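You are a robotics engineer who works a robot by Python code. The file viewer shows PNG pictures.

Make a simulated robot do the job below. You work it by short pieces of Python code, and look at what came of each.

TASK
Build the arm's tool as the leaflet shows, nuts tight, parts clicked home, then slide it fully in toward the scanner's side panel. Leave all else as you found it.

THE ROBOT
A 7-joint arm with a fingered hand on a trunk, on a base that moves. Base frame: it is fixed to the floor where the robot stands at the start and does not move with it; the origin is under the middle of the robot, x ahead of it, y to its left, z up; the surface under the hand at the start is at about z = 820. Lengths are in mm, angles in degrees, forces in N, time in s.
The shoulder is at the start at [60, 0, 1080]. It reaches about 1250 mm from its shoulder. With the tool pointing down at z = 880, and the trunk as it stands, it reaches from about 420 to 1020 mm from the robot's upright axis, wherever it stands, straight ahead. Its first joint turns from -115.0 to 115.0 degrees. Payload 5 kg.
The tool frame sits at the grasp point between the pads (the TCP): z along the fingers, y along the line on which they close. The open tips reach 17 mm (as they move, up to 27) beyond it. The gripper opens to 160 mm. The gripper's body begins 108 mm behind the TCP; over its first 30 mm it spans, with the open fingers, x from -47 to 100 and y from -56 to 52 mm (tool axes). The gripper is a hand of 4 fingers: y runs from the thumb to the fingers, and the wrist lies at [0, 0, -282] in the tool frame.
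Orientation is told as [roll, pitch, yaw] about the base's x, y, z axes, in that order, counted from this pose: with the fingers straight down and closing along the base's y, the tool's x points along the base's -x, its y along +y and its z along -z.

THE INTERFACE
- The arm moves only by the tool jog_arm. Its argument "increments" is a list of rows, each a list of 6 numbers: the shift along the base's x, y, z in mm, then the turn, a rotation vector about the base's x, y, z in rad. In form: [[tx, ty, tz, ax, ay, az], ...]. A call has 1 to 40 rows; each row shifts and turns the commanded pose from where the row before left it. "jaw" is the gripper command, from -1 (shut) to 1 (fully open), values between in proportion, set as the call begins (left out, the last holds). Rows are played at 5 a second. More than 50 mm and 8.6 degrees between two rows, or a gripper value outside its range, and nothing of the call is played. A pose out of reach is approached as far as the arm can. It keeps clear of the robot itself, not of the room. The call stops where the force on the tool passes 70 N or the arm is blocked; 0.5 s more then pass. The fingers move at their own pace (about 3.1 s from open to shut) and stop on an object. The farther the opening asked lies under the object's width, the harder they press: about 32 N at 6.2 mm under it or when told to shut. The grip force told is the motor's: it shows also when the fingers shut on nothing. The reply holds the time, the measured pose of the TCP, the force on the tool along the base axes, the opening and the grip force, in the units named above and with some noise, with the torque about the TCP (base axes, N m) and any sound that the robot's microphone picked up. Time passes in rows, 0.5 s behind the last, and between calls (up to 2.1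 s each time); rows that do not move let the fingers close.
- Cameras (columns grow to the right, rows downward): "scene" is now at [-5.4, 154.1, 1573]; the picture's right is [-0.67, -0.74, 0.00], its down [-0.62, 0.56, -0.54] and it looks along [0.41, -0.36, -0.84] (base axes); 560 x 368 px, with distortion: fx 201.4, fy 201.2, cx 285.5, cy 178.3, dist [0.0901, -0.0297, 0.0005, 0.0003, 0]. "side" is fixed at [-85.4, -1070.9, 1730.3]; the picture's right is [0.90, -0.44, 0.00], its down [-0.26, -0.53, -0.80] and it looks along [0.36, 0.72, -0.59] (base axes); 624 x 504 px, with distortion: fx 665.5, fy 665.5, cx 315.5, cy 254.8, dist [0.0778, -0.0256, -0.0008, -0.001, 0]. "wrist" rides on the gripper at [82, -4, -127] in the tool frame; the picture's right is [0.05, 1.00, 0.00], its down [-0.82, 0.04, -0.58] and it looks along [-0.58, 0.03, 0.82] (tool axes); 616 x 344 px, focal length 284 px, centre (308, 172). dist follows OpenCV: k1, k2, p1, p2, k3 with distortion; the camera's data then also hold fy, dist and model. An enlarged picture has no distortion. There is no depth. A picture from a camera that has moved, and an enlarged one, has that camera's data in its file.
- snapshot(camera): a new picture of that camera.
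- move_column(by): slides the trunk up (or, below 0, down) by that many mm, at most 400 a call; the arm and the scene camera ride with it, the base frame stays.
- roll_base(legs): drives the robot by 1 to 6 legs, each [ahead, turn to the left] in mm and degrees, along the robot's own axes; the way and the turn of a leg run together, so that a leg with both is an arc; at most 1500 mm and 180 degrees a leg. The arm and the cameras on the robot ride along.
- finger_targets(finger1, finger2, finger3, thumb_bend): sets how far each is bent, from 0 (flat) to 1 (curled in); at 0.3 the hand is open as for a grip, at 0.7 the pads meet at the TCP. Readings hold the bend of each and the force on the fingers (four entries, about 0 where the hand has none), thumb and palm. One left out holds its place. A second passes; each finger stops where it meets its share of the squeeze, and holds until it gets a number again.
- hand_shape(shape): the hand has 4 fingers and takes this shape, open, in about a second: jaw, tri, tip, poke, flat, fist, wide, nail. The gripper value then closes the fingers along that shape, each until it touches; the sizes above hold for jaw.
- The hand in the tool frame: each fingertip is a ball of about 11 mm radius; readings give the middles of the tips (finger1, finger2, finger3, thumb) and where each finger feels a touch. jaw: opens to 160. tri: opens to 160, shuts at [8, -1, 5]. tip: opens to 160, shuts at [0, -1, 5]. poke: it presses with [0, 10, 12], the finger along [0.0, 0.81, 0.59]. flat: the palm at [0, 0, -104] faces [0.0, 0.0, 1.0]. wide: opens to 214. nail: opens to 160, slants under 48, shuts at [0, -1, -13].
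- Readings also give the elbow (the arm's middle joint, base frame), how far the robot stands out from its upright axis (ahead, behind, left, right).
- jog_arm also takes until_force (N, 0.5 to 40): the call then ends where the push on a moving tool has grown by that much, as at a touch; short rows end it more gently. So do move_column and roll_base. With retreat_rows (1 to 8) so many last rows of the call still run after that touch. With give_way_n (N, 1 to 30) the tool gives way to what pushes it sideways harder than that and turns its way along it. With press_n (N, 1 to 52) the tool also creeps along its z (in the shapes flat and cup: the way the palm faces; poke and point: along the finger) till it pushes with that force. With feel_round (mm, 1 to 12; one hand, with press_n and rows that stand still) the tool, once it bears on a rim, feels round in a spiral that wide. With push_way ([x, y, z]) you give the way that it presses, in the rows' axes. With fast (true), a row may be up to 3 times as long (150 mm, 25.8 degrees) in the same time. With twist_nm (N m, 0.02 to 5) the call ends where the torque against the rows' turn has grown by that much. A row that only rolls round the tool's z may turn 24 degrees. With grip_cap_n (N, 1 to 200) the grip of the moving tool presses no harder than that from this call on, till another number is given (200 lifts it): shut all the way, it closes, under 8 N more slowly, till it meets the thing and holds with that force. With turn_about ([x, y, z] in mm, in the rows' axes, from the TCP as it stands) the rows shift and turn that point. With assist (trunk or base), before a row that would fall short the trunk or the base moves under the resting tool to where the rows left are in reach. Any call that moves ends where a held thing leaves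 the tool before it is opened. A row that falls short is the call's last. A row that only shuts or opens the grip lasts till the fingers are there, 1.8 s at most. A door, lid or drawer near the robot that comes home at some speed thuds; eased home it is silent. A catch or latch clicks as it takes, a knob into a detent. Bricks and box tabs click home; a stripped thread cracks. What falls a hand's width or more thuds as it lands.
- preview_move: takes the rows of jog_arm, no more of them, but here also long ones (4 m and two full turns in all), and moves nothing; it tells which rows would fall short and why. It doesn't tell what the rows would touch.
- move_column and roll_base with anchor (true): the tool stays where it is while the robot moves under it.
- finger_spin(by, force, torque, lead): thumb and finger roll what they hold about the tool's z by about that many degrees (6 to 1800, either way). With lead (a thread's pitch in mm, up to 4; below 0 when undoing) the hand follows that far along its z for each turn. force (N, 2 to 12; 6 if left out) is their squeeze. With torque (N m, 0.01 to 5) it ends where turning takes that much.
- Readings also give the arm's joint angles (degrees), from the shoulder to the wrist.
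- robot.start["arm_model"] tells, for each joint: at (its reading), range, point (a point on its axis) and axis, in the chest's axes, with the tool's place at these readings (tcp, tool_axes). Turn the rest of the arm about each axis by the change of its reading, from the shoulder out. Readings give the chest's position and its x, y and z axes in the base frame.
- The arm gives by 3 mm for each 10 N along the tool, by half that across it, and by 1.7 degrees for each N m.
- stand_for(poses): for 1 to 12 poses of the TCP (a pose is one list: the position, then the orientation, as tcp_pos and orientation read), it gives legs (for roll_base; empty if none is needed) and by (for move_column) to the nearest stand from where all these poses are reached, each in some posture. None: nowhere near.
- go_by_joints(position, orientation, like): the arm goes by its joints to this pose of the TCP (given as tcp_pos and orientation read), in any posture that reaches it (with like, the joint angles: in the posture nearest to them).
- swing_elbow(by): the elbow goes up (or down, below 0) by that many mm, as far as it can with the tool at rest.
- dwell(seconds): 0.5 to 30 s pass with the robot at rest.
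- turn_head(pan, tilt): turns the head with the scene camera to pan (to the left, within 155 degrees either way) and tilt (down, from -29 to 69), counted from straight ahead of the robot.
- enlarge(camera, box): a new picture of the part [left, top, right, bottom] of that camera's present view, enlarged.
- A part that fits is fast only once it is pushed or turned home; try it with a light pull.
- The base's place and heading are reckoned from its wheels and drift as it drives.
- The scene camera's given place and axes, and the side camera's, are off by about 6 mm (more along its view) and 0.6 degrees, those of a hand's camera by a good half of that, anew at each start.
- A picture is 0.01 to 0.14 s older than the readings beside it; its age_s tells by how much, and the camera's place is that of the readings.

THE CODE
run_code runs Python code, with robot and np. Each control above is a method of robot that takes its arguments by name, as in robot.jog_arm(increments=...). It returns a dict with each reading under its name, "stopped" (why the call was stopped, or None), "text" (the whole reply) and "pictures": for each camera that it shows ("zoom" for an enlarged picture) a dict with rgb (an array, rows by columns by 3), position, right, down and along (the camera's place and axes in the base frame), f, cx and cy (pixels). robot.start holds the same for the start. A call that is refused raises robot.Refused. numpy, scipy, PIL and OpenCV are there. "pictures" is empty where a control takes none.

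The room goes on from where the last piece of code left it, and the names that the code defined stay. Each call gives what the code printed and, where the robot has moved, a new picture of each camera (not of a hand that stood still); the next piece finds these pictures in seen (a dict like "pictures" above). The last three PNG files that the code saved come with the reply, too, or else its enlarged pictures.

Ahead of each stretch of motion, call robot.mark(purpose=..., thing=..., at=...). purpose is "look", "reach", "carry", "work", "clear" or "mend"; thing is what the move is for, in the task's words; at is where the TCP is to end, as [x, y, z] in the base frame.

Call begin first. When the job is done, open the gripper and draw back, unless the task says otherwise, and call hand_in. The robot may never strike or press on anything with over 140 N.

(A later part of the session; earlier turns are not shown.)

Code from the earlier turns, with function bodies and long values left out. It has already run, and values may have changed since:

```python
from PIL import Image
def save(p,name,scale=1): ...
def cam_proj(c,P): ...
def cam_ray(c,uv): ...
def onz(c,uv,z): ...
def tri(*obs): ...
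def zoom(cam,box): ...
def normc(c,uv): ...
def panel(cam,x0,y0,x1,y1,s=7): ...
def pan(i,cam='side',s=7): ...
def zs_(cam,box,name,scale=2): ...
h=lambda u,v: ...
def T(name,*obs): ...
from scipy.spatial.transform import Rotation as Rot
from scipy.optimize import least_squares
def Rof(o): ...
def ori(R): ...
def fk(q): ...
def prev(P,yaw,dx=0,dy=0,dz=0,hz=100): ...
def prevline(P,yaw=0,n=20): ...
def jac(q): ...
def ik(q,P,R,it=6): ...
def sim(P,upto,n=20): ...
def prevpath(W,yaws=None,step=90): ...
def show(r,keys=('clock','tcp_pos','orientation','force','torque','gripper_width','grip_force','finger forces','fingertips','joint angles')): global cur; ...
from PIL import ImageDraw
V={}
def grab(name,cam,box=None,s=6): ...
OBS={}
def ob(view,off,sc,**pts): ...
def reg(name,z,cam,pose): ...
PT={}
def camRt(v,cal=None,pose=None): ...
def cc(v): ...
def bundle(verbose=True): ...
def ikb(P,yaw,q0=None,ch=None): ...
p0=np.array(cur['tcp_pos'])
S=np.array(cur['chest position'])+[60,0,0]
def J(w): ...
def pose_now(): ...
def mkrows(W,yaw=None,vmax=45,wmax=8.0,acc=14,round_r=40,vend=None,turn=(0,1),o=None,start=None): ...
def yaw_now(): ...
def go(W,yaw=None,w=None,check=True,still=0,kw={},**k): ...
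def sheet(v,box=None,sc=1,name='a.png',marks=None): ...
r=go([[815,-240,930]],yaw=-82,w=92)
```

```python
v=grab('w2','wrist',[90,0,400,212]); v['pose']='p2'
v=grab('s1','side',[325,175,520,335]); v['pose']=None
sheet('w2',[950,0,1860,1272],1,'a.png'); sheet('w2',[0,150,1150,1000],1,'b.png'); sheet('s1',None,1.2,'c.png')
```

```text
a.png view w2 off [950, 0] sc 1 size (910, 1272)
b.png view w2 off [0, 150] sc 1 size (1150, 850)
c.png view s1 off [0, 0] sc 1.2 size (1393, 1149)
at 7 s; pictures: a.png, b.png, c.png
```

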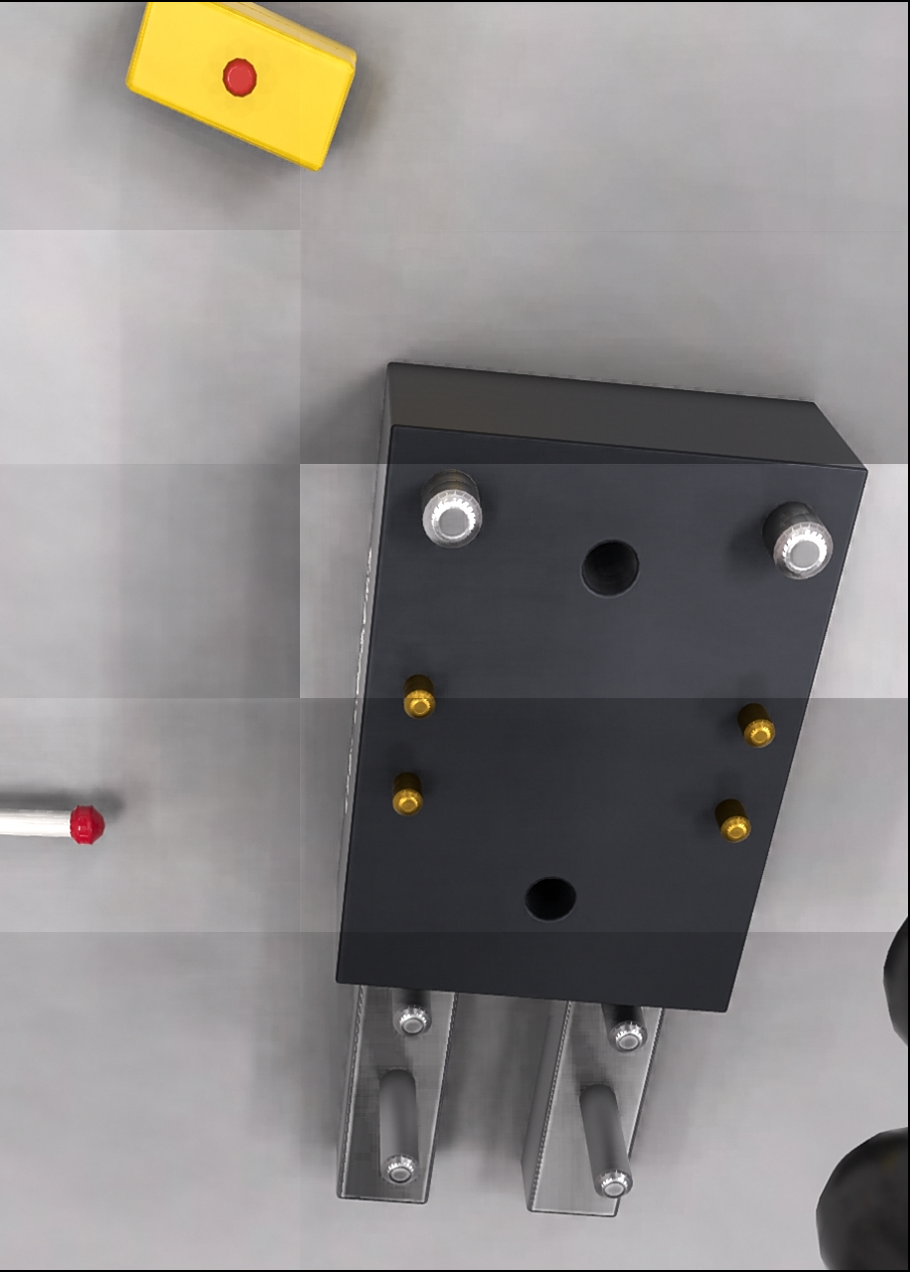

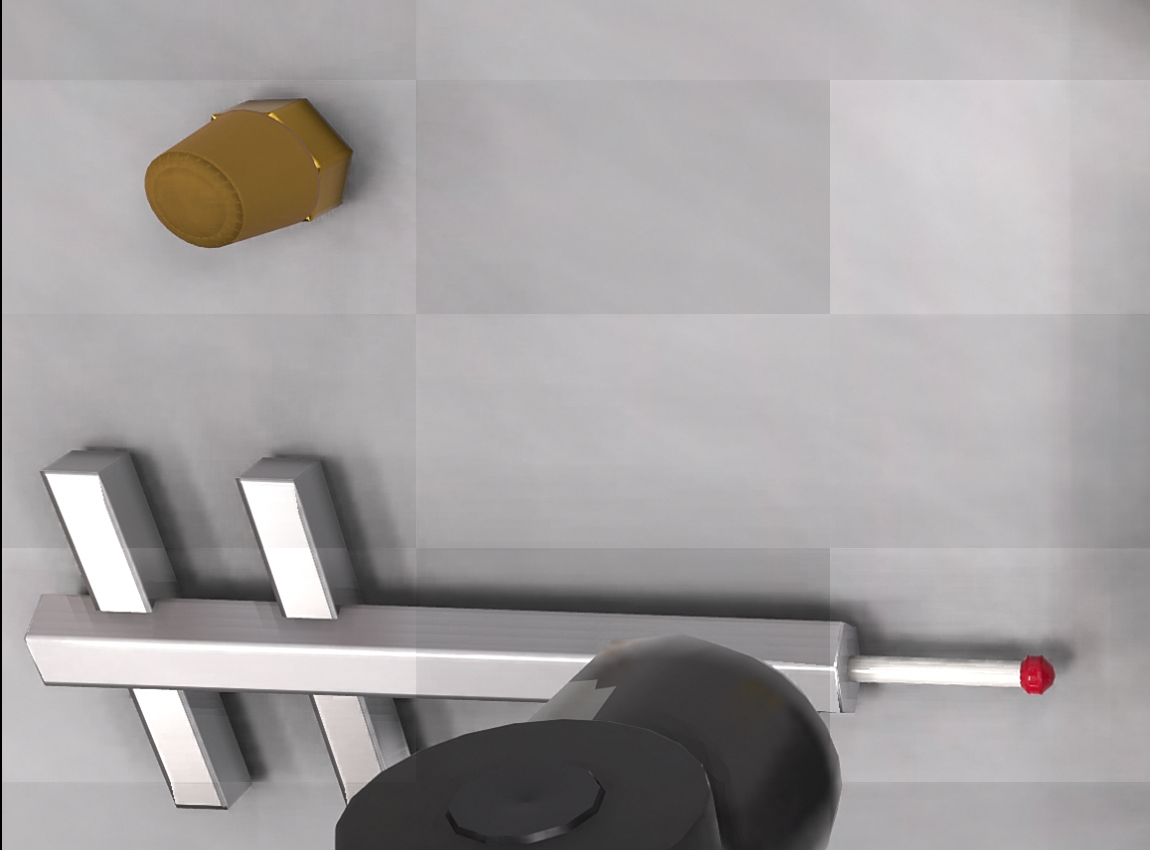

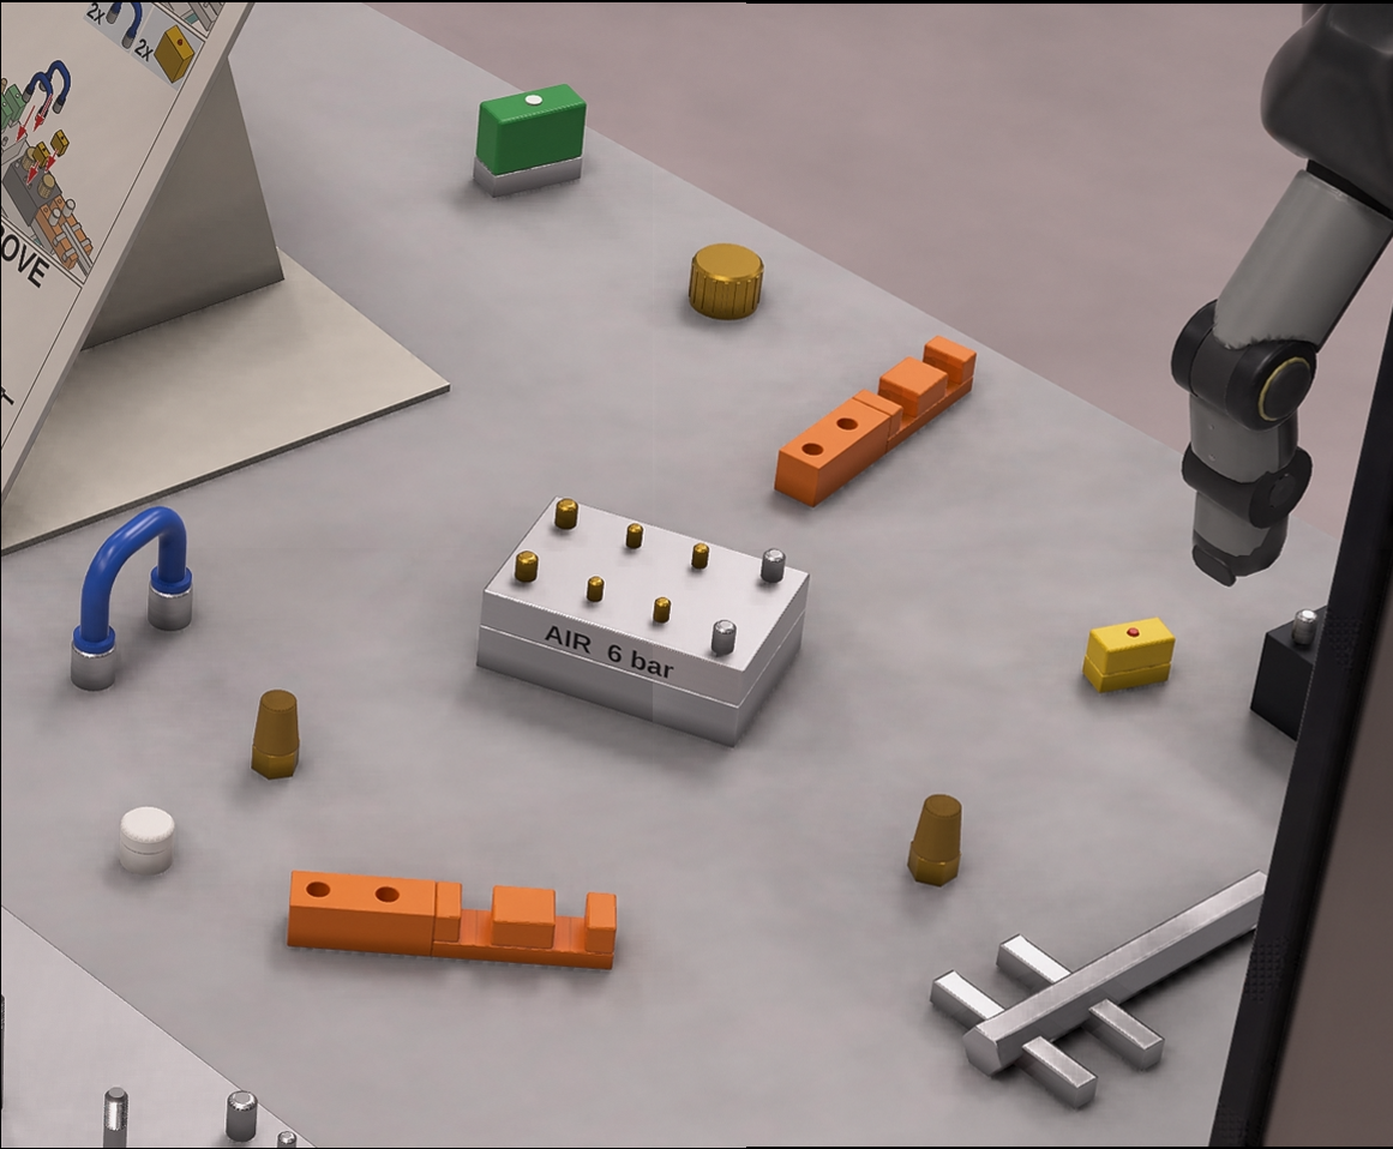

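```python
ob('w2',(950,0),1,y1=(239,77),ruby=(87,824),bh1=(610,568),bh2=(550.5,898.5),bpN=(453,521),bpF=(804,553),bsN=(400,1171),bsF=(615,1185),bc=(392,425),bcRF=(867,468),bcFN=(337,981),bcFF=(726,1012),byN1=(420,705),byN2=(408,803),byF1=(761,735),byF2=(736,830),bdN=(412,1022),bdF=(628,1039),bbRN=(388,363))
ob('w2',(0,150),1,sil2=(191,201),prA=(44,472),prB=(177,807))
ob('W1',(0,0),2,bcFN=(492,409),bcFF=(473,605),byN1=(750,450),byN2=(674,453),byF1=(724,600),byF2=(651,603),bdN=(435,438),bdF=(427,548),bbRN=(881,277))
ob('w1',(700,750),1,bcFN=(264,973),byN1=(408,995),byN2=(366,997),byF1=(398,1068),byF2=(357,1069),bdN=(237,983),bdF=(234,1036),bbRN=(486,890))
ob('s1',(0,0),1.2,mnF=(774,554),mnN=(725,626),msF=(567,504),msN=(527,557),mvF1=(635,527),mvF2=(701,547),mvN1=(596,580),mvN2=(662,601),nut2=(728,260),g1=(533,99),bbRN=(1251,707),sil1=(278,700))
ob('c1',(0,0),1,msF=(898,279),msN=(934,286),mvF1=(909,261),mvF2=(920,243),mvN1=(945,267),mvN2=(955,249),bbRN=(951,144))
for k in [('w1','prA'),('w1','prB'),('w2','prA'),('w2','prB')]: OBS.pop(k)
bundle()
def tool_in(v):
    R=np.array([v['right'],v['down'],v['along']]).T; Rt=Rof(v['ori'])
    return Rt.T@(v['position']-v['tcp']), Rt.T@R
np.set_printoptions(precision=4)
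for n in ('w1','w2'): print(tool_in(V[n]))
np.set_printoptions(precision=2)
```

```text
wrist [-3.61 -2.54 -0.34 -0.11  0.23 -0.06] +- [1.34 2.04 2.59 0.08 0.13 0.15]
scene [-5.11  1.9  -5.64  0.2  -0.04  0.17] +- [3.74 3.13 4.65 0.12 0.17 0.16]
side [ 1.75 -2.13 -4.64  0.13  0.5   0.15] +- [3.32 2.9  4.06 0.09 0.15 0.12]
rms {'A1': 0.5, 'A2': 0.4, 'A3': 0.5, 'B1': 0.9, 'B2': 0.4, 'W1': 0.5, 'W2': 0.4, 'W3': 0.5, 'c1': 0.8, 's0': 0.6, 's1': 0.4, 'w1': 0.8, 'w2': 0.4}
big []
old [ 0.2  -1.04 -0.1   0.    0.   -0.03]
p1 [-0.24  0.04 -0.16  0.02  0.03  0.01]
p1c [ 0.24 -0.04 -0.07  0.   -0.02 -0.  ]
p2 [-0.01  0.02  0.25 -0.03  0.    0.02]
stud2 [ 364.91 -295.33  911.82] [1.4 1.3 3. ]
stud1 [ 354.15 -248.32  911.84] [1.5 1.5 3. ]
pin2 [ 336.57 -174.2   887.98] [1.7 1.7 3. ]
pin1 [ 328.46 -138.95  887.98] [1.8 1.8 3. ]
mpin1 [ 407.96 -286.67  885.28] [1.4 1.3 3. ]
mpin2 [ 411.59 -303.48  884.73] [1.3 1.3 3. ]
pcFF [ 425.98 -312.91  872.17] [1.3 1.2 3. ]
pcRF [374.4  -89.76 872.19] [1.8 2.  3. ]
o1h2 [ 516.28 -186.19  837.91] [1.4 1.4 3.1]
sil2 [ 676.81 -233.97  847.19] [1.1 1.2 3. ]
y1 [ 787.85 -183.6   839.71] [1.2 1.4 3.1]
ruby [ 780.47 -287.67  829.1 ] [1.  1.1 3.1]
bh1 [ 841.91 -226.07  852.28] [1.2 1.3 3.1]
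bh2 [ 847.1  -273.71  852.17] [1.1 1.2 3.1]
bpN [ 820.37 -221.46  860.51] [1.2 1.3 3.1]
bpF [ 862.05 -216.99  860.87] [1.2 1.4 3.1]
bsN [ 835.48 -321.05  858.75] [1.  1.1 3.1]
bsF [ 868.57 -317.76  858.3 ] [1.1 1.1 3.1]
bc [ 811.82 -214.57  851.7 ] [1.2 1.4 3.1]
pcFN [ 318.16 -338.22  872.22] [1.5 1.4 3. ]
cap1 [ 471.45 -123.45  834.64] [1.6 1.7 3.1]
o1h1 [ 499.4  -175.17  837.84] [1.4 1.5 3.1]
o2h1 [758.55 -54.85 837.83] [1.7 1.9 3.1]
o2h2 [777.37 -48.23 837.95] [1.7 2.  3.1]
mnF [ 692.99 -122.5   860.54] [1.4 1.6 3.1]
mnN [ 658.07 -146.57  860.73] [1.4 1.6 3.1]
pcRN [ 266.32 -114.14  872.15] [2. 2. 3.]
cap2 [395.74 208.02 834.61] [2.6 2.9 3.1]
nut1 [354.1  168.16 838.84] [2.5 2.8 3.2]
mtB [262.42 268.38 910.08] [2.9 3.2 3.2]
mtS [258.77 252.02 908.27] [2.9 3.2 3.2]
sil1 [ 527.77 -102.72  847.22] [1.5 1.7 3. ]
bcFN [ 820.38 -293.56  851.68] [1.  1.1 3.1]
bcFF [ 877.57 -287.62  851.79] [1.1 1.2 3.1]
byN1 [ 822.05 -246.3   857.55] [1.1 1.3 3.1]
byN2 [ 823.5  -260.14  857.72] [1.1 1.2 3.1]
byF1 [ 865.85 -241.67  857.79] [1.2 1.3 3.1]
byF2 [ 867.21 -255.57  857.7 ] [1.2 1.3 3.1]
bdN [ 833.32 -301.15  847.72] [1.  1.1 3.1]
bdF [ 866.18 -297.9   847.49] [1.1 1.2 3.1]
bbRN [ 811.82 -214.5   823.18] [1.2 1.4 3.1]
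msF [650.77 -70.49 859.99] [1.6 1.8 3.1]
msN [624.4  -88.46 859.63] [1.6 1.8 3.1]
mvF1 [664.19 -88.96 858.69] [1.5 1.8 3.1]
mvF2 [ 676.42 -107.37  858.93] [1.5 1.7 3.1]
mvN1 [ 637.48 -107.46  859.05] [1.5 1.7 3.1]
mvN2 [ 649.8  -125.44  858.92] [1.5 1.6 3.1]
(array([  80.8678,   -4.9415, -128.2413]), array([[ 0.0523, -0.8148, -0.5772],
       [ 0.9986,  0.0434,  0.0292],
       [ 0.0013, -0.578 ,  0.8161]]))
(array([  81.1363,   -4.4477, -127.6622]), array([[ 0.0525, -0.8145, -0.5777],
       [ 0.9986,  0.0413,  0.0326],
       [-0.0026, -0.5786,  0.8157]]))
at 7 s; pictures: none, as the robot has not moved
```

```python
def overlay(v,items,box=None,sc=1,name='a.png'):
    """items: list of (Nx3 polyline, colour)"""
    vv=V[v]; im=vv['rgb']; c=cc(vv)
    if box is None: box=[0,0,im.shape[1],im.shape[0]]
    I=Image.fromarray(im).crop(box); I=I.resize((int(I.width*sc),int(I.height*sc)),Image.LANCZOS); d=ImageDraw.Draw(I)
    for P,col in items:
        uv=(cam_proj(c,P)-box[:2])*sc-0.5
        if len(uv)==1: u,w=uv[0]; d.line([u-5,w,u+5,w],fill=col); d.line([u,w-5,u,w+5],fill=col)
        else: d.line([tuple(p) for p in uv],fill=col)
    if name: I.save(name); print(name,'view',v,'off',list(box[:2]),'sc',sc,'size',I.size)
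    return I
def ball(v,C,r):
    c=cc(v); d=np.array(C)-c['position']; D=np.linalg.norm(d); d/=D
    a=np.cross(d,[0.3,0.5,0.8]); a/=np.linalg.norm(a); b=np.cross(d,a); t=np.linspace(0,2*np.pi,49)[:,None]
    return C-d*r*r/D+r*np.sqrt(1-r*r/D/D)*(a*np.cos(t)+b*np.sin(t))
def tips(r=None):
    r=r or cur; return np.array(r['tcp_pos'])+np.array(r['fingertips'])@Rof(r['orientation']).T
v=grab('t','wrist',[140,70,500,250],s=3.4); v['pose']='p2'
overlay('t',[(ball('t',p,11),'red') for p in tips()])
```

```text
a.png view t off [0, 0] sc 1 size (1224, 612)
at 7 s; pictures: a.png
```

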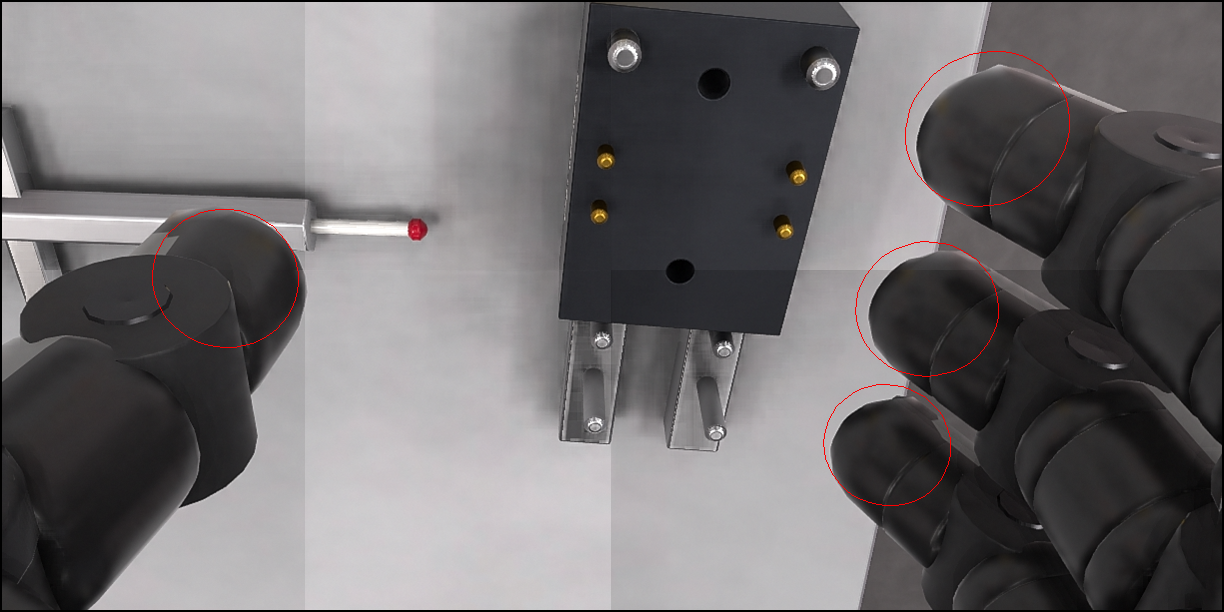

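```python
HE=[]
_show=show
def show(r,**k):
    if 'wrist' in r.get('pictures',{}):
        c=r['pictures']['wrist']; HE.append(dict(position=c['position'],right=c['right'],down=c['down'],along=c['along'],tcp=np.array(r['tcp_pos']),ori=np.array(r['orientation'])))
    return _show(r,**k)
robot.mark(purpose='reach',thing='black gripper body',at=[845,-253,852])
r=go([[845,-253,890],[845,-253,852]],yaw=-83.8,w=80,turn=(0,.6),acc=8,still=1)
r=show(robot.jog_arm(increments=[[0]*6],jaw=-1))
```

```text
clock: 9.4 | tcp_pos: [846.5, -253.9, 850.3] | orientation: [0.1, -0.1, -84.0] | force: [0.5, -0.9, -0.2] | torque: [-0.02, 0.0, -0.01] | gripper_width: 79.2 | grip_force: 0.1 | finger forces: [0.0, 0.1, 0.1, 0.0, 0.0, 0.1] | fingertips: [[30.0, 50.1, 5.9], [-0.4, 50.4, 6.5], [-30.0, 50.4, 6.4], [0.5, -52.6, 4.7]] | joint angles: [15.5, 80.4, 0.3, 28.2, -0.3, 71.3, -21.4]
  extra: {"joints allow a turn about the tool's z of": [200.0, -160.0]}
clock: 11.1 | tcp_pos: [846.5, -253.9, 849.8] | orientation: [0.2, -0.1, -84.0] | force: [-0.9, -0.8, -0.9] | torque: [0.0, -0.04, 0.02] | gripper_width: 52.2 | grip_force: 31.7 | finger forces: [9.7, 9.8, 9.7, 0.1, 30.0, 0.0] | fingertips: [[29.8, 36.4, 6.1], [0.1, 37.6, 5.8], [-30.7, 37.6, 5.7], [0.3, -37.1, 4.4]] | joint angles: [15.5, 80.2, 0.4, 28.5, -0.3, 71.0, -21.4]
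  extra: {'mean force': [-0.18, 0.19, -0.01], 'touch': [[29.9, 28.7, 6.2], [1.1, 28.3, 5.1], [-29.7, 28.6, 5.7], [-0.3, -29.3, 4.4]], "joints allow a turn about the tool's z of": [200.0, -160.0]}
at 11 s; pictures: scene, wrist, side
```

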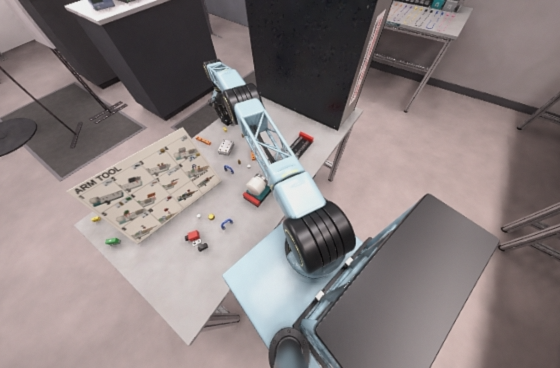

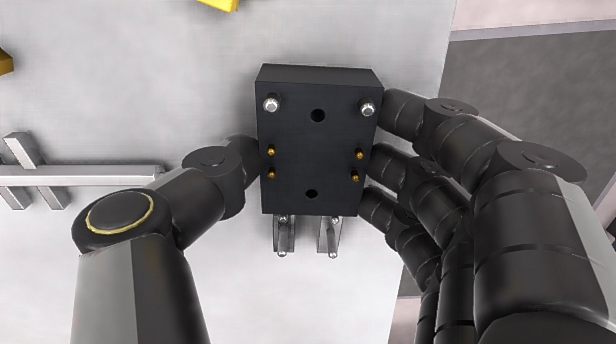

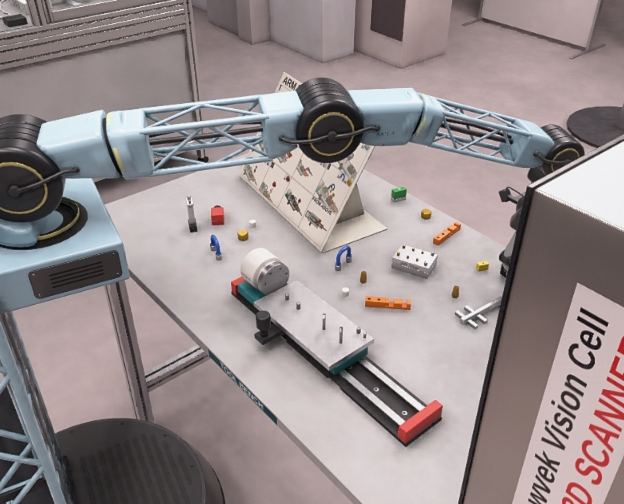

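```python
def frame():
    global U,Vv,PO,YP
    d=PT['stud2']-PT['pin1']; U=np.array([d[0],d[1],0])/np.linalg.norm(d[:2]); Vv=np.array([-U[1],U[0],0])
    PO=(PT['stud1']+PT['stud2'])/2; PO[2]=PT['pcFF'][2]; YP=np.degrees(np.arctan2(U[1],U[0]))
def pl(u,v,z): return PO+u*U+v*Vv+np.array([0,0,z])
def toPl(P): d=np.array(P)-PO; return np.array([d@U,d@Vv,d[2]])
frame(); print(PO,YP)
tgt=pl(14,112,88)
robot.mark(purpose='carry',thing='black gripper body',at=list(pl(3,0,27)))
r=go([[843,-253,900],[760,-255,960],tgt],yaw=YP,round_r=40,still=2)
v=grab('w3','wrist',[110,0,400,275]); v['pose']='p3'
sheet('w3',[0,0,1740,1650],0.8,'a.png')
```

```text
[ 359.53 -271.83  872.17] -76.88018672031316
clock: 14.5 | tcp_pos: [470.4, -259.5, 962.7] | orientation: [0.0, 0.2, -76.9] | force: [-0.3, 1.0, -4.2] | torque: [0.05, -0.03, 0.01] | gripper_width: 51.7 | grip_force: 32.1 | finger forces: [10.4, 10.3, 10.3, 0.0, 30.7, 0.0] | fingertips: [[30.6, 35.5, 6.0], [-0.5, 36.0, 6.0], [-30.7, 37.6, 5.7], [0.3, -37.1, 4.4]] | joint angles: [27.3, 32.1, 2.2, 113.0, -1.7, 35.0, -37.2]
  extra: {'mean force': [-0.14, 0.1, -3.55], 'touch': [[30.1, 28.6, 6.7], [-0.4, 28.7, 5.8], [-30.0, 29.3, 6.4], [0.7, -28.5, 3.6]], "joints allow a turn about the tool's z of": [260.0, -190.0]}
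a.png view w3 off [0, 0] sc 0.8 size (1392, 1320)
at 14 s; pictures: scene, wrist, side, a.png
```

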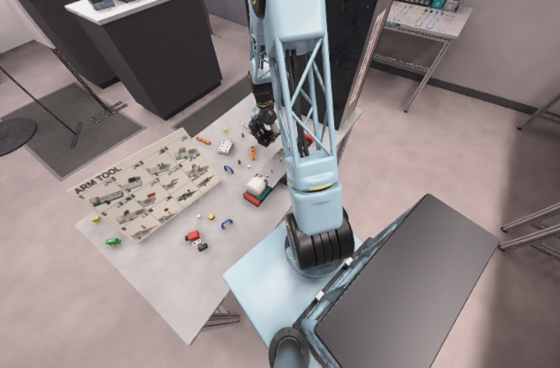

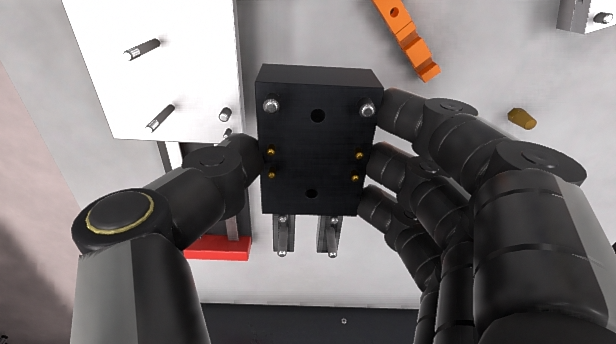

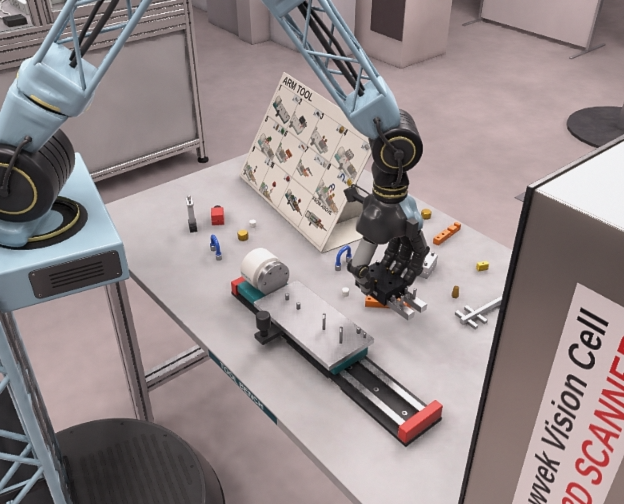

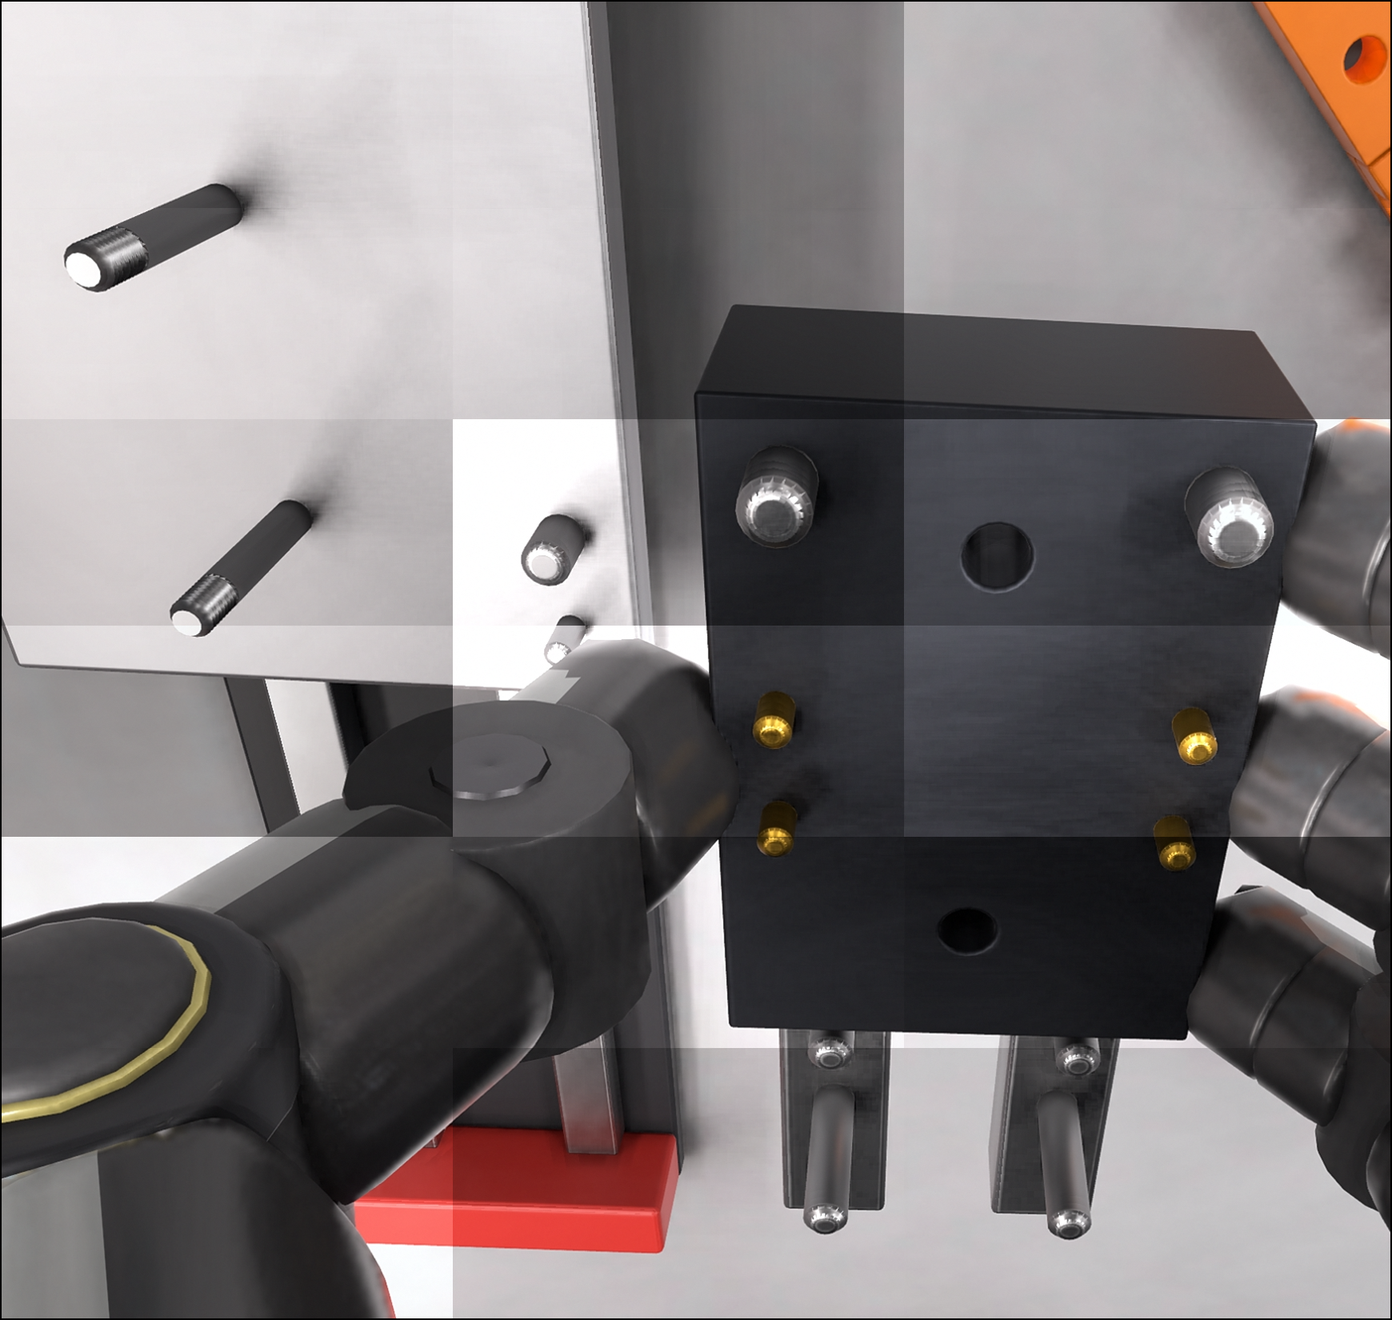

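```python
ob('w3',(0,0),0.8,stud1=(83,270),stud2=(186,623),mpin1=(544,565),mpin2=(557,655),pcFN=(20,664),o1h2=(1365,59))
bundle(False); frame(); print(PO,YP)
for k in ('stud1','stud2','pin1','pin2','mpin1','mpin2','pcFF','pcFN','pcRF','pcRN'): print(k,toPl(PT[k]))
d=PT['bh2']-PT['bh1']; ub=np.array([d[0],d[1],0])/np.linalg.norm(d[:2]); Rb=np.c_[ub,[-ub[1],ub[0],0],[0,0,1]]; Ob=(PT['bh1']+PT['bh2'])/2; Ob[2]=PT['bbRN'][2]
for k in PT:
    if k[0]=='b': print(k,Rb.T@(PT[k]-Ob))
print(PT['bbRN'])
```

```text
wrist [-3.33 -1.2   1.22 -0.13  0.14  0.05] +- [0.76 1.71 2.4  0.08 0.1  0.1 ]
scene [-7.63 -1.63 -2.41  0.15  0.04  0.27] +- [2.68 2.49 3.6  0.11 0.15 0.11]
side [ 1.23 -2.65  0.61  0.13  0.64  0.24] +- [2.19 2.79 2.94 0.08 0.11 0.08]
rms {'A1': 0.5, 'A2': 0.5, 'A3': 0.5, 'B1': 0.9, 'B2': 0.4, 'W1': 0.5, 'W2': 0.5, 'W3': 0.5, 'c1': 0.9, 's0': 0.6, 's1': 0.4, 'w1': 0.9, 'w2': 0.4, 'w3': 0.4}
big [('c1', 'mpin2', [-0.2, 3.0])]
[ 361.57 -272.45  873.09] -77.09362486676923
stud1 [-23.94   0.09  39.82]
stud2 [23.94 -0.09 39.81]
pin1 [-136.04   -0.09   15.68]
pin2 [-100.04   -0.16   15.68]
mpin1 [24.96 43.88 12.78]
mpin2 [41.85 43.85 11.65]
pcFF [54.57 55.33  0.  ]
pcFN [ 54.93 -55.03   0.06]
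pcRF [-173.37   55.49    0.02]
pcRN [-174.13  -54.83   -0.02]
bh1 [-23.86  -0.    29.  ]
bh2 [23.86  0.   28.87]
bpN [-30.75 -20.81  37.18]
bpF [-30.68  20.91  37.56]
bsN [ 69.48 -16.6   35.42]
bsF [69.8  16.5  34.98]
bc [-38.49 -28.54  28.41]
bcFN [ 40.63 -28.59  28.37]
bcFF [40.91 28.65 28.5 ]
byN1 [ -5.98 -21.83  34.24]
byN2 [  7.87 -21.9   34.4 ]
byF1 [-5.84 22.   34.49]
byF2 [ 8.07 21.85 34.4 ]
bdN [ 49.55 -16.6   24.44]
bdF [49.87 16.28 24.22]
bbRN [-38.54 -28.52   0.  ]
[ 812.47 -216.17  824.06]
at 14 s; pictures: none, as the robot has not moved
```

```python
def fitpose(model,obs,P0,yaw0,tilt_sd=3.0,z_sd=None,verbose=True):
    """model: name->local xyz; obs: list of (view,off,sc,{name:(u,v)})"""
    L=[(cc(v),np.array([model[k] for k in d],float),np.array([(off[0]+p[0]/sc,off[1]+p[1]/sc) for p in d.values()]),list(d)) for v,off,sc,d in obs]
    def RT(x): return Rot.from_euler('zxy',[x[5],x[3],x[4]],degrees=True).as_matrix(),x[:3]
    def res(x):
        R,t=RT(x); out=[(cam_proj(c,M@R.T+t)-uv).ravel()/1.2 for c,M,uv,_ in L]
        out.append(x[3:5]/tilt_sd); out.append([(x[5]-yaw0)/30])
        if z_sd: out.append([(x[2]-P0[2])/z_sd])
        return np.concatenate(out)
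    s=least_squares(res,np.r_[P0,0,0,yaw0]); R,t=RT(s.x)
    sd=np.sqrt(np.diag(np.linalg.inv(s.jac.T@s.jac)))
    if verbose:
        print('pose',s.x,'sd',sd,'| in plate',toPl(t),'dyaw %.2f'%((s.x[5]-YP+180)%360-180))
        print(' res',{k:e.round(1).tolist() for c,M,uv,ks in L for k,e in zip(ks,cam_proj(c,M@R.T+t)-uv) if np.linalg.norm(e)>2.5})
    return R,t,s.x
BODY=dict(h1=(-24,0,28.5),h2=(24,0,28.5),pN=(-31,-21,37.4),pF=(-31,21,37.4),yN1=(-6,-22,34.4),yN2=(8,-22,34.4),yF1=(-6,22,34.4),yF2=(8,22,34.4),dN=(50,-16.5,24.3),dF=(50,16.5,24.3),sN=(70,-16.5,35.2),sF=(70,16.5,35.2),cRN=(-38.7,-28.7,28.3),cRF=(-38.7,28.7,28.3),cFN=(40.8,-28.7,28.3),cFF=(40.8,28.7,28.3),bRN=(-38.7,-28.7,0.2),bRF=(-38.7,28.7,0.2))
d=dict(h1=(997,557),h2=(968,931),pN=(774,517),pF=(1237,539),yN1=(772,735),yN2=(775,844),yF1=(1200,753),yF2=(1178,859),dN=(828,1060),dF=(1078,1065),sN=(824,1224),sF=(1071,1230),cRN=(696,394),cRF=(1316,423),cFN=(730,1026),cFF=(1186,1039),bRN=(735,305),bRF=(1254,332))
Rb,tb,x=fitpose(BODY,[('w3',(0,0),.8,d)],pl(14,112,60),YP)
print(Rof(cur['orientation']).T@(tb-cur['tcp_pos']))
for h_ in HE: print(tool_in(h_)[0])
print(tool_in(V['w3'])[0], V['w3']['position'], HE[-1]['position'])
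```

```text
pose [ 471.69 -256.44  935.16    0.3     0.77  -77.09] sd [0.06 0.07 0.1  0.07 0.1  0.04] | in plate [  9.   110.91  62.08] dyaw 0.00
 res {'pF': [1.5, -2.7], 'yN2': [-1.0, 2.6], 'dN': [2.0, -2.5], 'bRN': [-4.4, 4.0], 'bRF': [3.6, 4.3]}
[ 2.59  1.95 27.54]
Traceback (most recent call last):
  File "code31", line 21, in <module>
    print(tool_in(V['w3'])[0], V['w3']['position'], HE[-1]['position'])
                                                    ~~^^^^
IndexError: list index out of range
at 14 s; pictures: none, as the robot has not moved
```

```python
def camnow():
    c=robot.snapshot(camera='wrist')['pictures']['wrist']; v=dict(c); v.update(cam='wrist',pose=None); return camRt(v)
HELD={}
def hold(R,t,view):
    Rc,tc=camRt(V[view]); HELD['R']=Rc.T@R; HELD['t']=Rc.T@(t-tc)
def heldnow():
    Rc,tc=camnow(); R=Rc@HELD['R']; t=tc+Rc@HELD['t']
    e=Rot.from_matrix(R).as_euler('zxy',degrees=True)
    print('held in plate',toPl(t),'dyaw %.2f tilt %.2f %.2f'%((e[0]-YP+180)%360-180,e[1],e[2]))
    return R,t
def Rz(a): return Rot.from_euler('z',a,degrees=True).as_matrix()
def place_rows(R,t,Rg,tg,via=[],**k):
    """rows that take a held thing from (R,t) to (Rg,tg); via: waypoints of the thing"""
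    p0,_=pose_now(); dR=Rg@R.T
    pg=tg+dR@(p0-t)
    rows=np.array(mkrows([np.array(w)+(pg-tg) for w in via]+[pg],None,**k))
    rv=Rot.from_matrix(dR).as_rotvec(); n=len(rows); m=max(1,int(np.ceil(n*0.6)))
    rows[:m,3:]=rv/m; rows[m:,3:]=0
    return rows.tolist()
def jog(rows,**k): return show(robot.jog_arm(increments=[[float(x) for x in r] for r in rows],**k))
Z6=[0.]*6
hold(Rb,tb,'w3')
rows=place_rows(Rb,tb,Rz(YP),pl(0,0,45),via=[pl(1,12,56)],acc=8)
r=jog(rows+[Z6]*2); R,t=heldnow()
v=grab('s2','side',[275,280,379,364]); v['pose']=None
def bodywire(R,t):
    it=[]
    for z in (0.6,28.4): it.append((np.array([[-39,-29,z],[41,-29,z],[41,29,z],[-39,29,z],[-39,-29,z]])@R.T+t,'red'))
    for k in BODY: it.append((np.array([BODY[k]])@R.T+t,'lime'))
    return it
overlay('s2',bodywire(R,t)+[([PT[k]],'cyan') for k in ('stud1','stud2','pin1','pin2','mpin1','mpin2')],sc=2)
```

```text
clock: 16.5 | tcp_pos: [361.4, -275.6, 944.7] | orientation: [0.7, -0.5, -76.9] | force: [-0.6, 0.4, -3.9] | torque: [0.03, -0.02, 0.0] | gripper_width: 51.7 | grip_force: 31.8 | finger forces: [10.3, 10.2, 10.2, 0.0, 30.7, 0.1] | fingertips: [[30.6, 35.5, 6.0], [-0.5, 36.0, 6.0], [-30.7, 37.6, 5.7], [0.3, -37.1, 4.4]] | joint angles: [34.3, 27.3, 2.2, 126.7, -2.0, 25.2, -43.8]
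  extra: {'mean force': [0.08, -0.61, -4.26], 'touch': [[30.1, 29.1, 6.6], [0.6, 28.8, 6.0], [-30.6, 29.7, 5.9], [-0.2, -28.2, 4.4]], "joints allow a turn about the tool's z of": [280.0, -190.0]}
held in plate [ 1.15 -1.06 44.82] dyaw 0.11 tilt -0.24 -0.03
a.png view s2 off [0, 0] sc 2 size (1246, 1004)
at 17 s; pictures: scene, wrist, side, a.png
```

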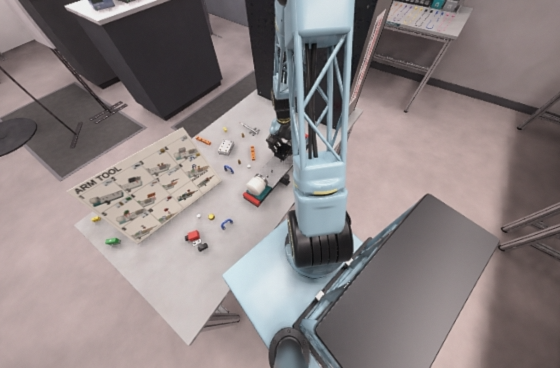

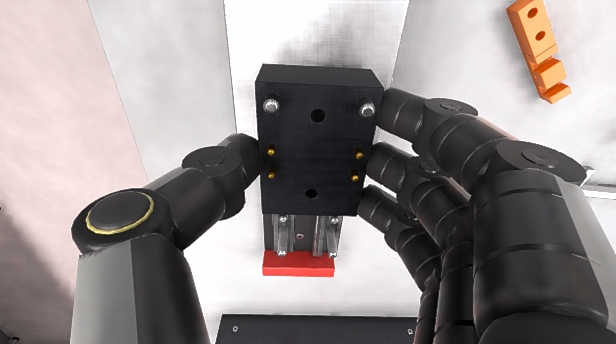

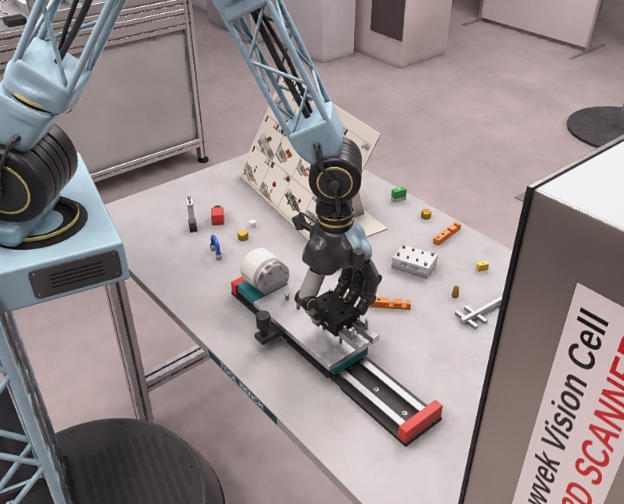

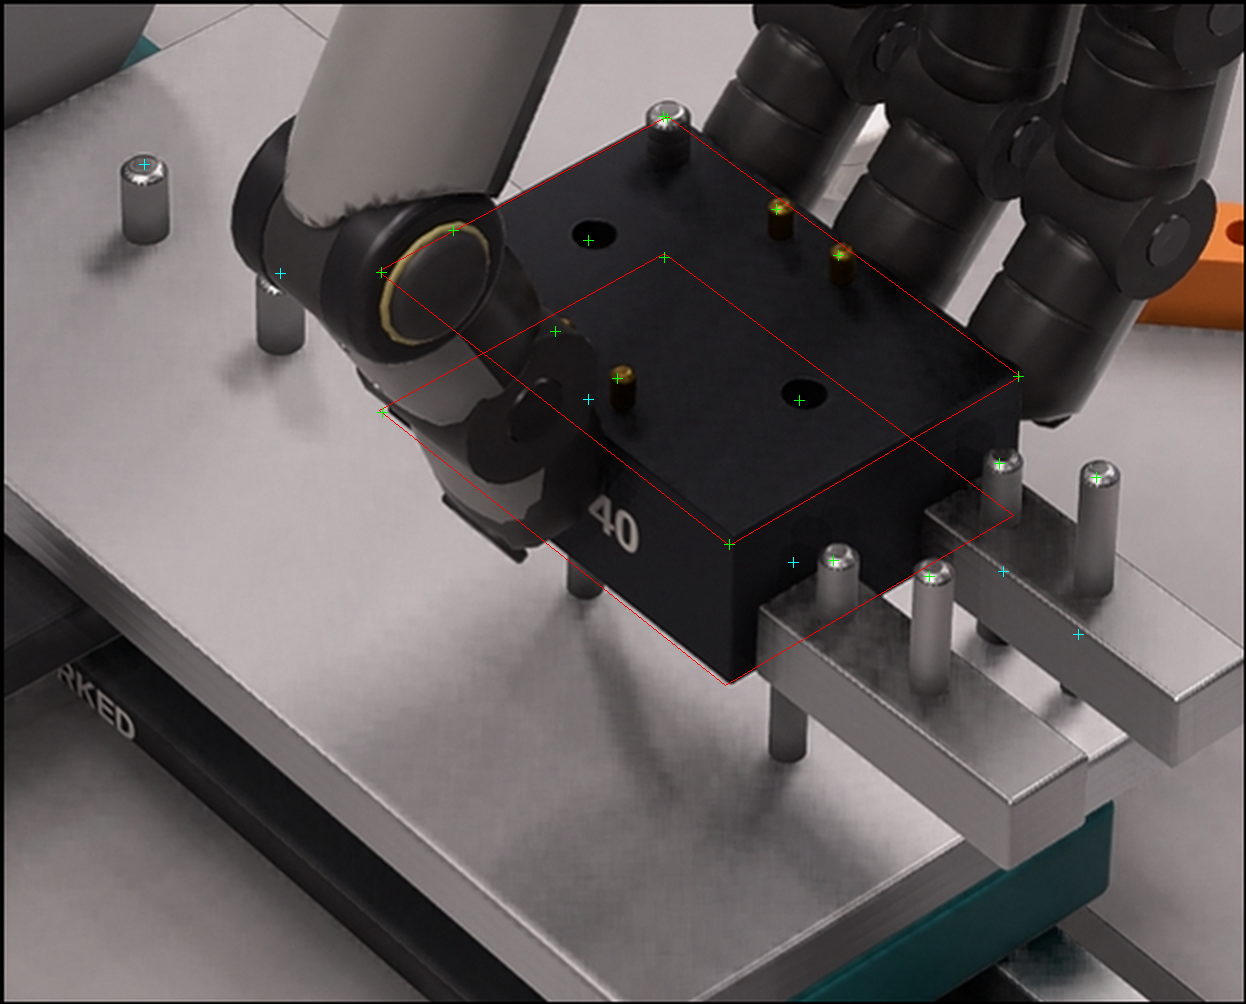

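```python
c=-1.1*U+0.4*Vv
rows=[[c[0]*.7,c[1]*.7,-1.5,0,0,0],[c[0]*.3,c[1]*.3,-2,0,0,0]]+[[0,0,-2.5,0,0,0]]*3+[[0,0,-5,0,0,0]]*6+[[0,0,-2.5,0,0,0]]*3
r=jog(rows,until_force=8); R,t=heldnow()
```

```text
clock: 19.8 | tcp_pos: [360.2, -275.3, 902.6] | orientation: [0.7, -0.4, -76.9] | force: [-0.6, -0.4, -1.4] | torque: [0.09, -0.06, -0.01] | gripper_width: 51.7 | grip_force: 31.9 | finger forces: [10.5, 10.6, 10.5, 0.0, 31.8, 0.1] | fingertips: [[30.6, 35.5, 6.0], [-0.5, 36.0, 6.0], [-29.7, 36.5, 5.2], [0.3, -37.1, 4.4]] | joint angles: [34.2, 32.0, 1.9, 126.9, -2.3, 20.3, -43.6]
STOPPED: stopped in row 14: the force on the tool changed by as much as was asked; the commanded pose now lies on the row's line, as far along as the tool got
  extra: {'touch': [[29.4, 28.8, 6.3], [0.1, 29.3, 6.1], [-30.2, 28.7, 6.1], [-1.0, -29.4, 3.4]], "joints allow a turn about the tool's z of": [280.0, -190.0], 'stopped in row 14': "the force on the tool changed by as much as was asked; the commanded pose now lies on the row's line, as far along as the tool got"}
held in plate [ 0.69 -1.28  1.45] dyaw 0.12 tilt -0.28 0.02
at 20 s; pictures: scene, wrist, side
```

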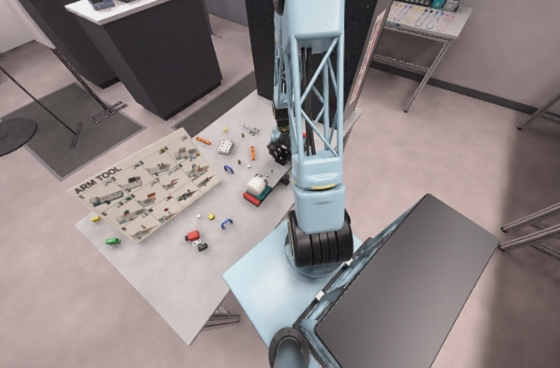

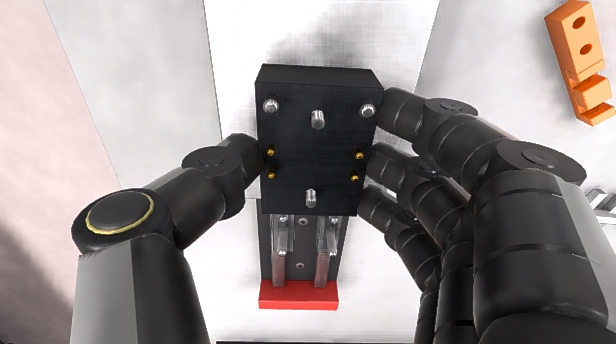

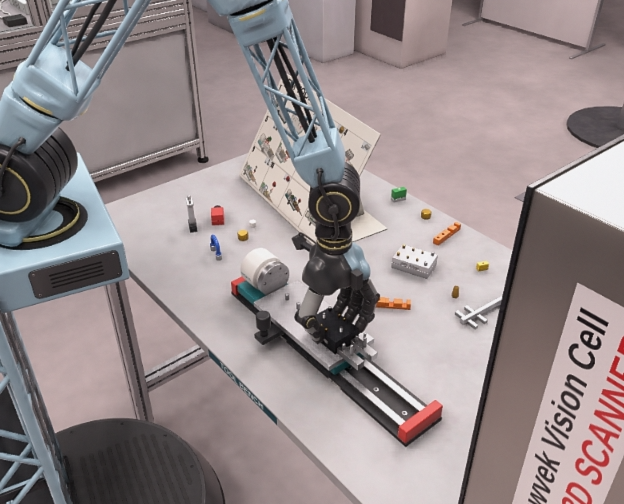

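```python
robot.mark(purpose='work',thing='black gripper body (press home)',at=[360,-275,900])
r=jog([Z6]*6,press_n=22); R,t=heldnow()
v=grab('s3','side',[275,290,379,374]); v['pose']=None
overlay('s3',bodywire(Rz(YP),pl(0,0,-0.6))+[([PT[k]],'cyan') for k in ('stud1','stud2','pin1','pin2','mpin1','mpin2')],sc=2)
```

```text
clock: 21.2 | tcp_pos: [359.5, -275.1, 902.0] | orientation: [0.8, -0.6, -77.0] | force: [-1.6, -0.2, 20.0] | torque: [0.03, 0.02, -0.01] | gripper_width: 51.9 | grip_force: 32.1 | finger forces: [11.1, 11.4, 11.0, 0.1, 35.0, 0.0] | fingertips: [[30.6, 35.5, 6.0], [-0.5, 36.0, 6.0], [-29.7, 36.5, 5.2], [0.3, -37.1, 4.4]] | joint angles: [34.1, 32.1, 1.8, 126.9, -2.4, 20.1, -43.5]
  extra: {'mean force': [-1.51, 0.53, 13.79], 'touch': [[30.2, 27.9, 6.2], [0.7, 29.3, 6.0], [-29.8, 29.3, 5.7], [-0.1, -28.5, 4.3]], "joints allow a turn about the tool's z of": [280.0, -190.0]}
held in plate [ 0.66 -1.51 -0.03] dyaw 0.10 tilt -0.32 -0.12
a.png view s3 off [0, 0] sc 2 size (1246, 1004)
at 21 s; pictures: scene, wrist, side, a.png
```

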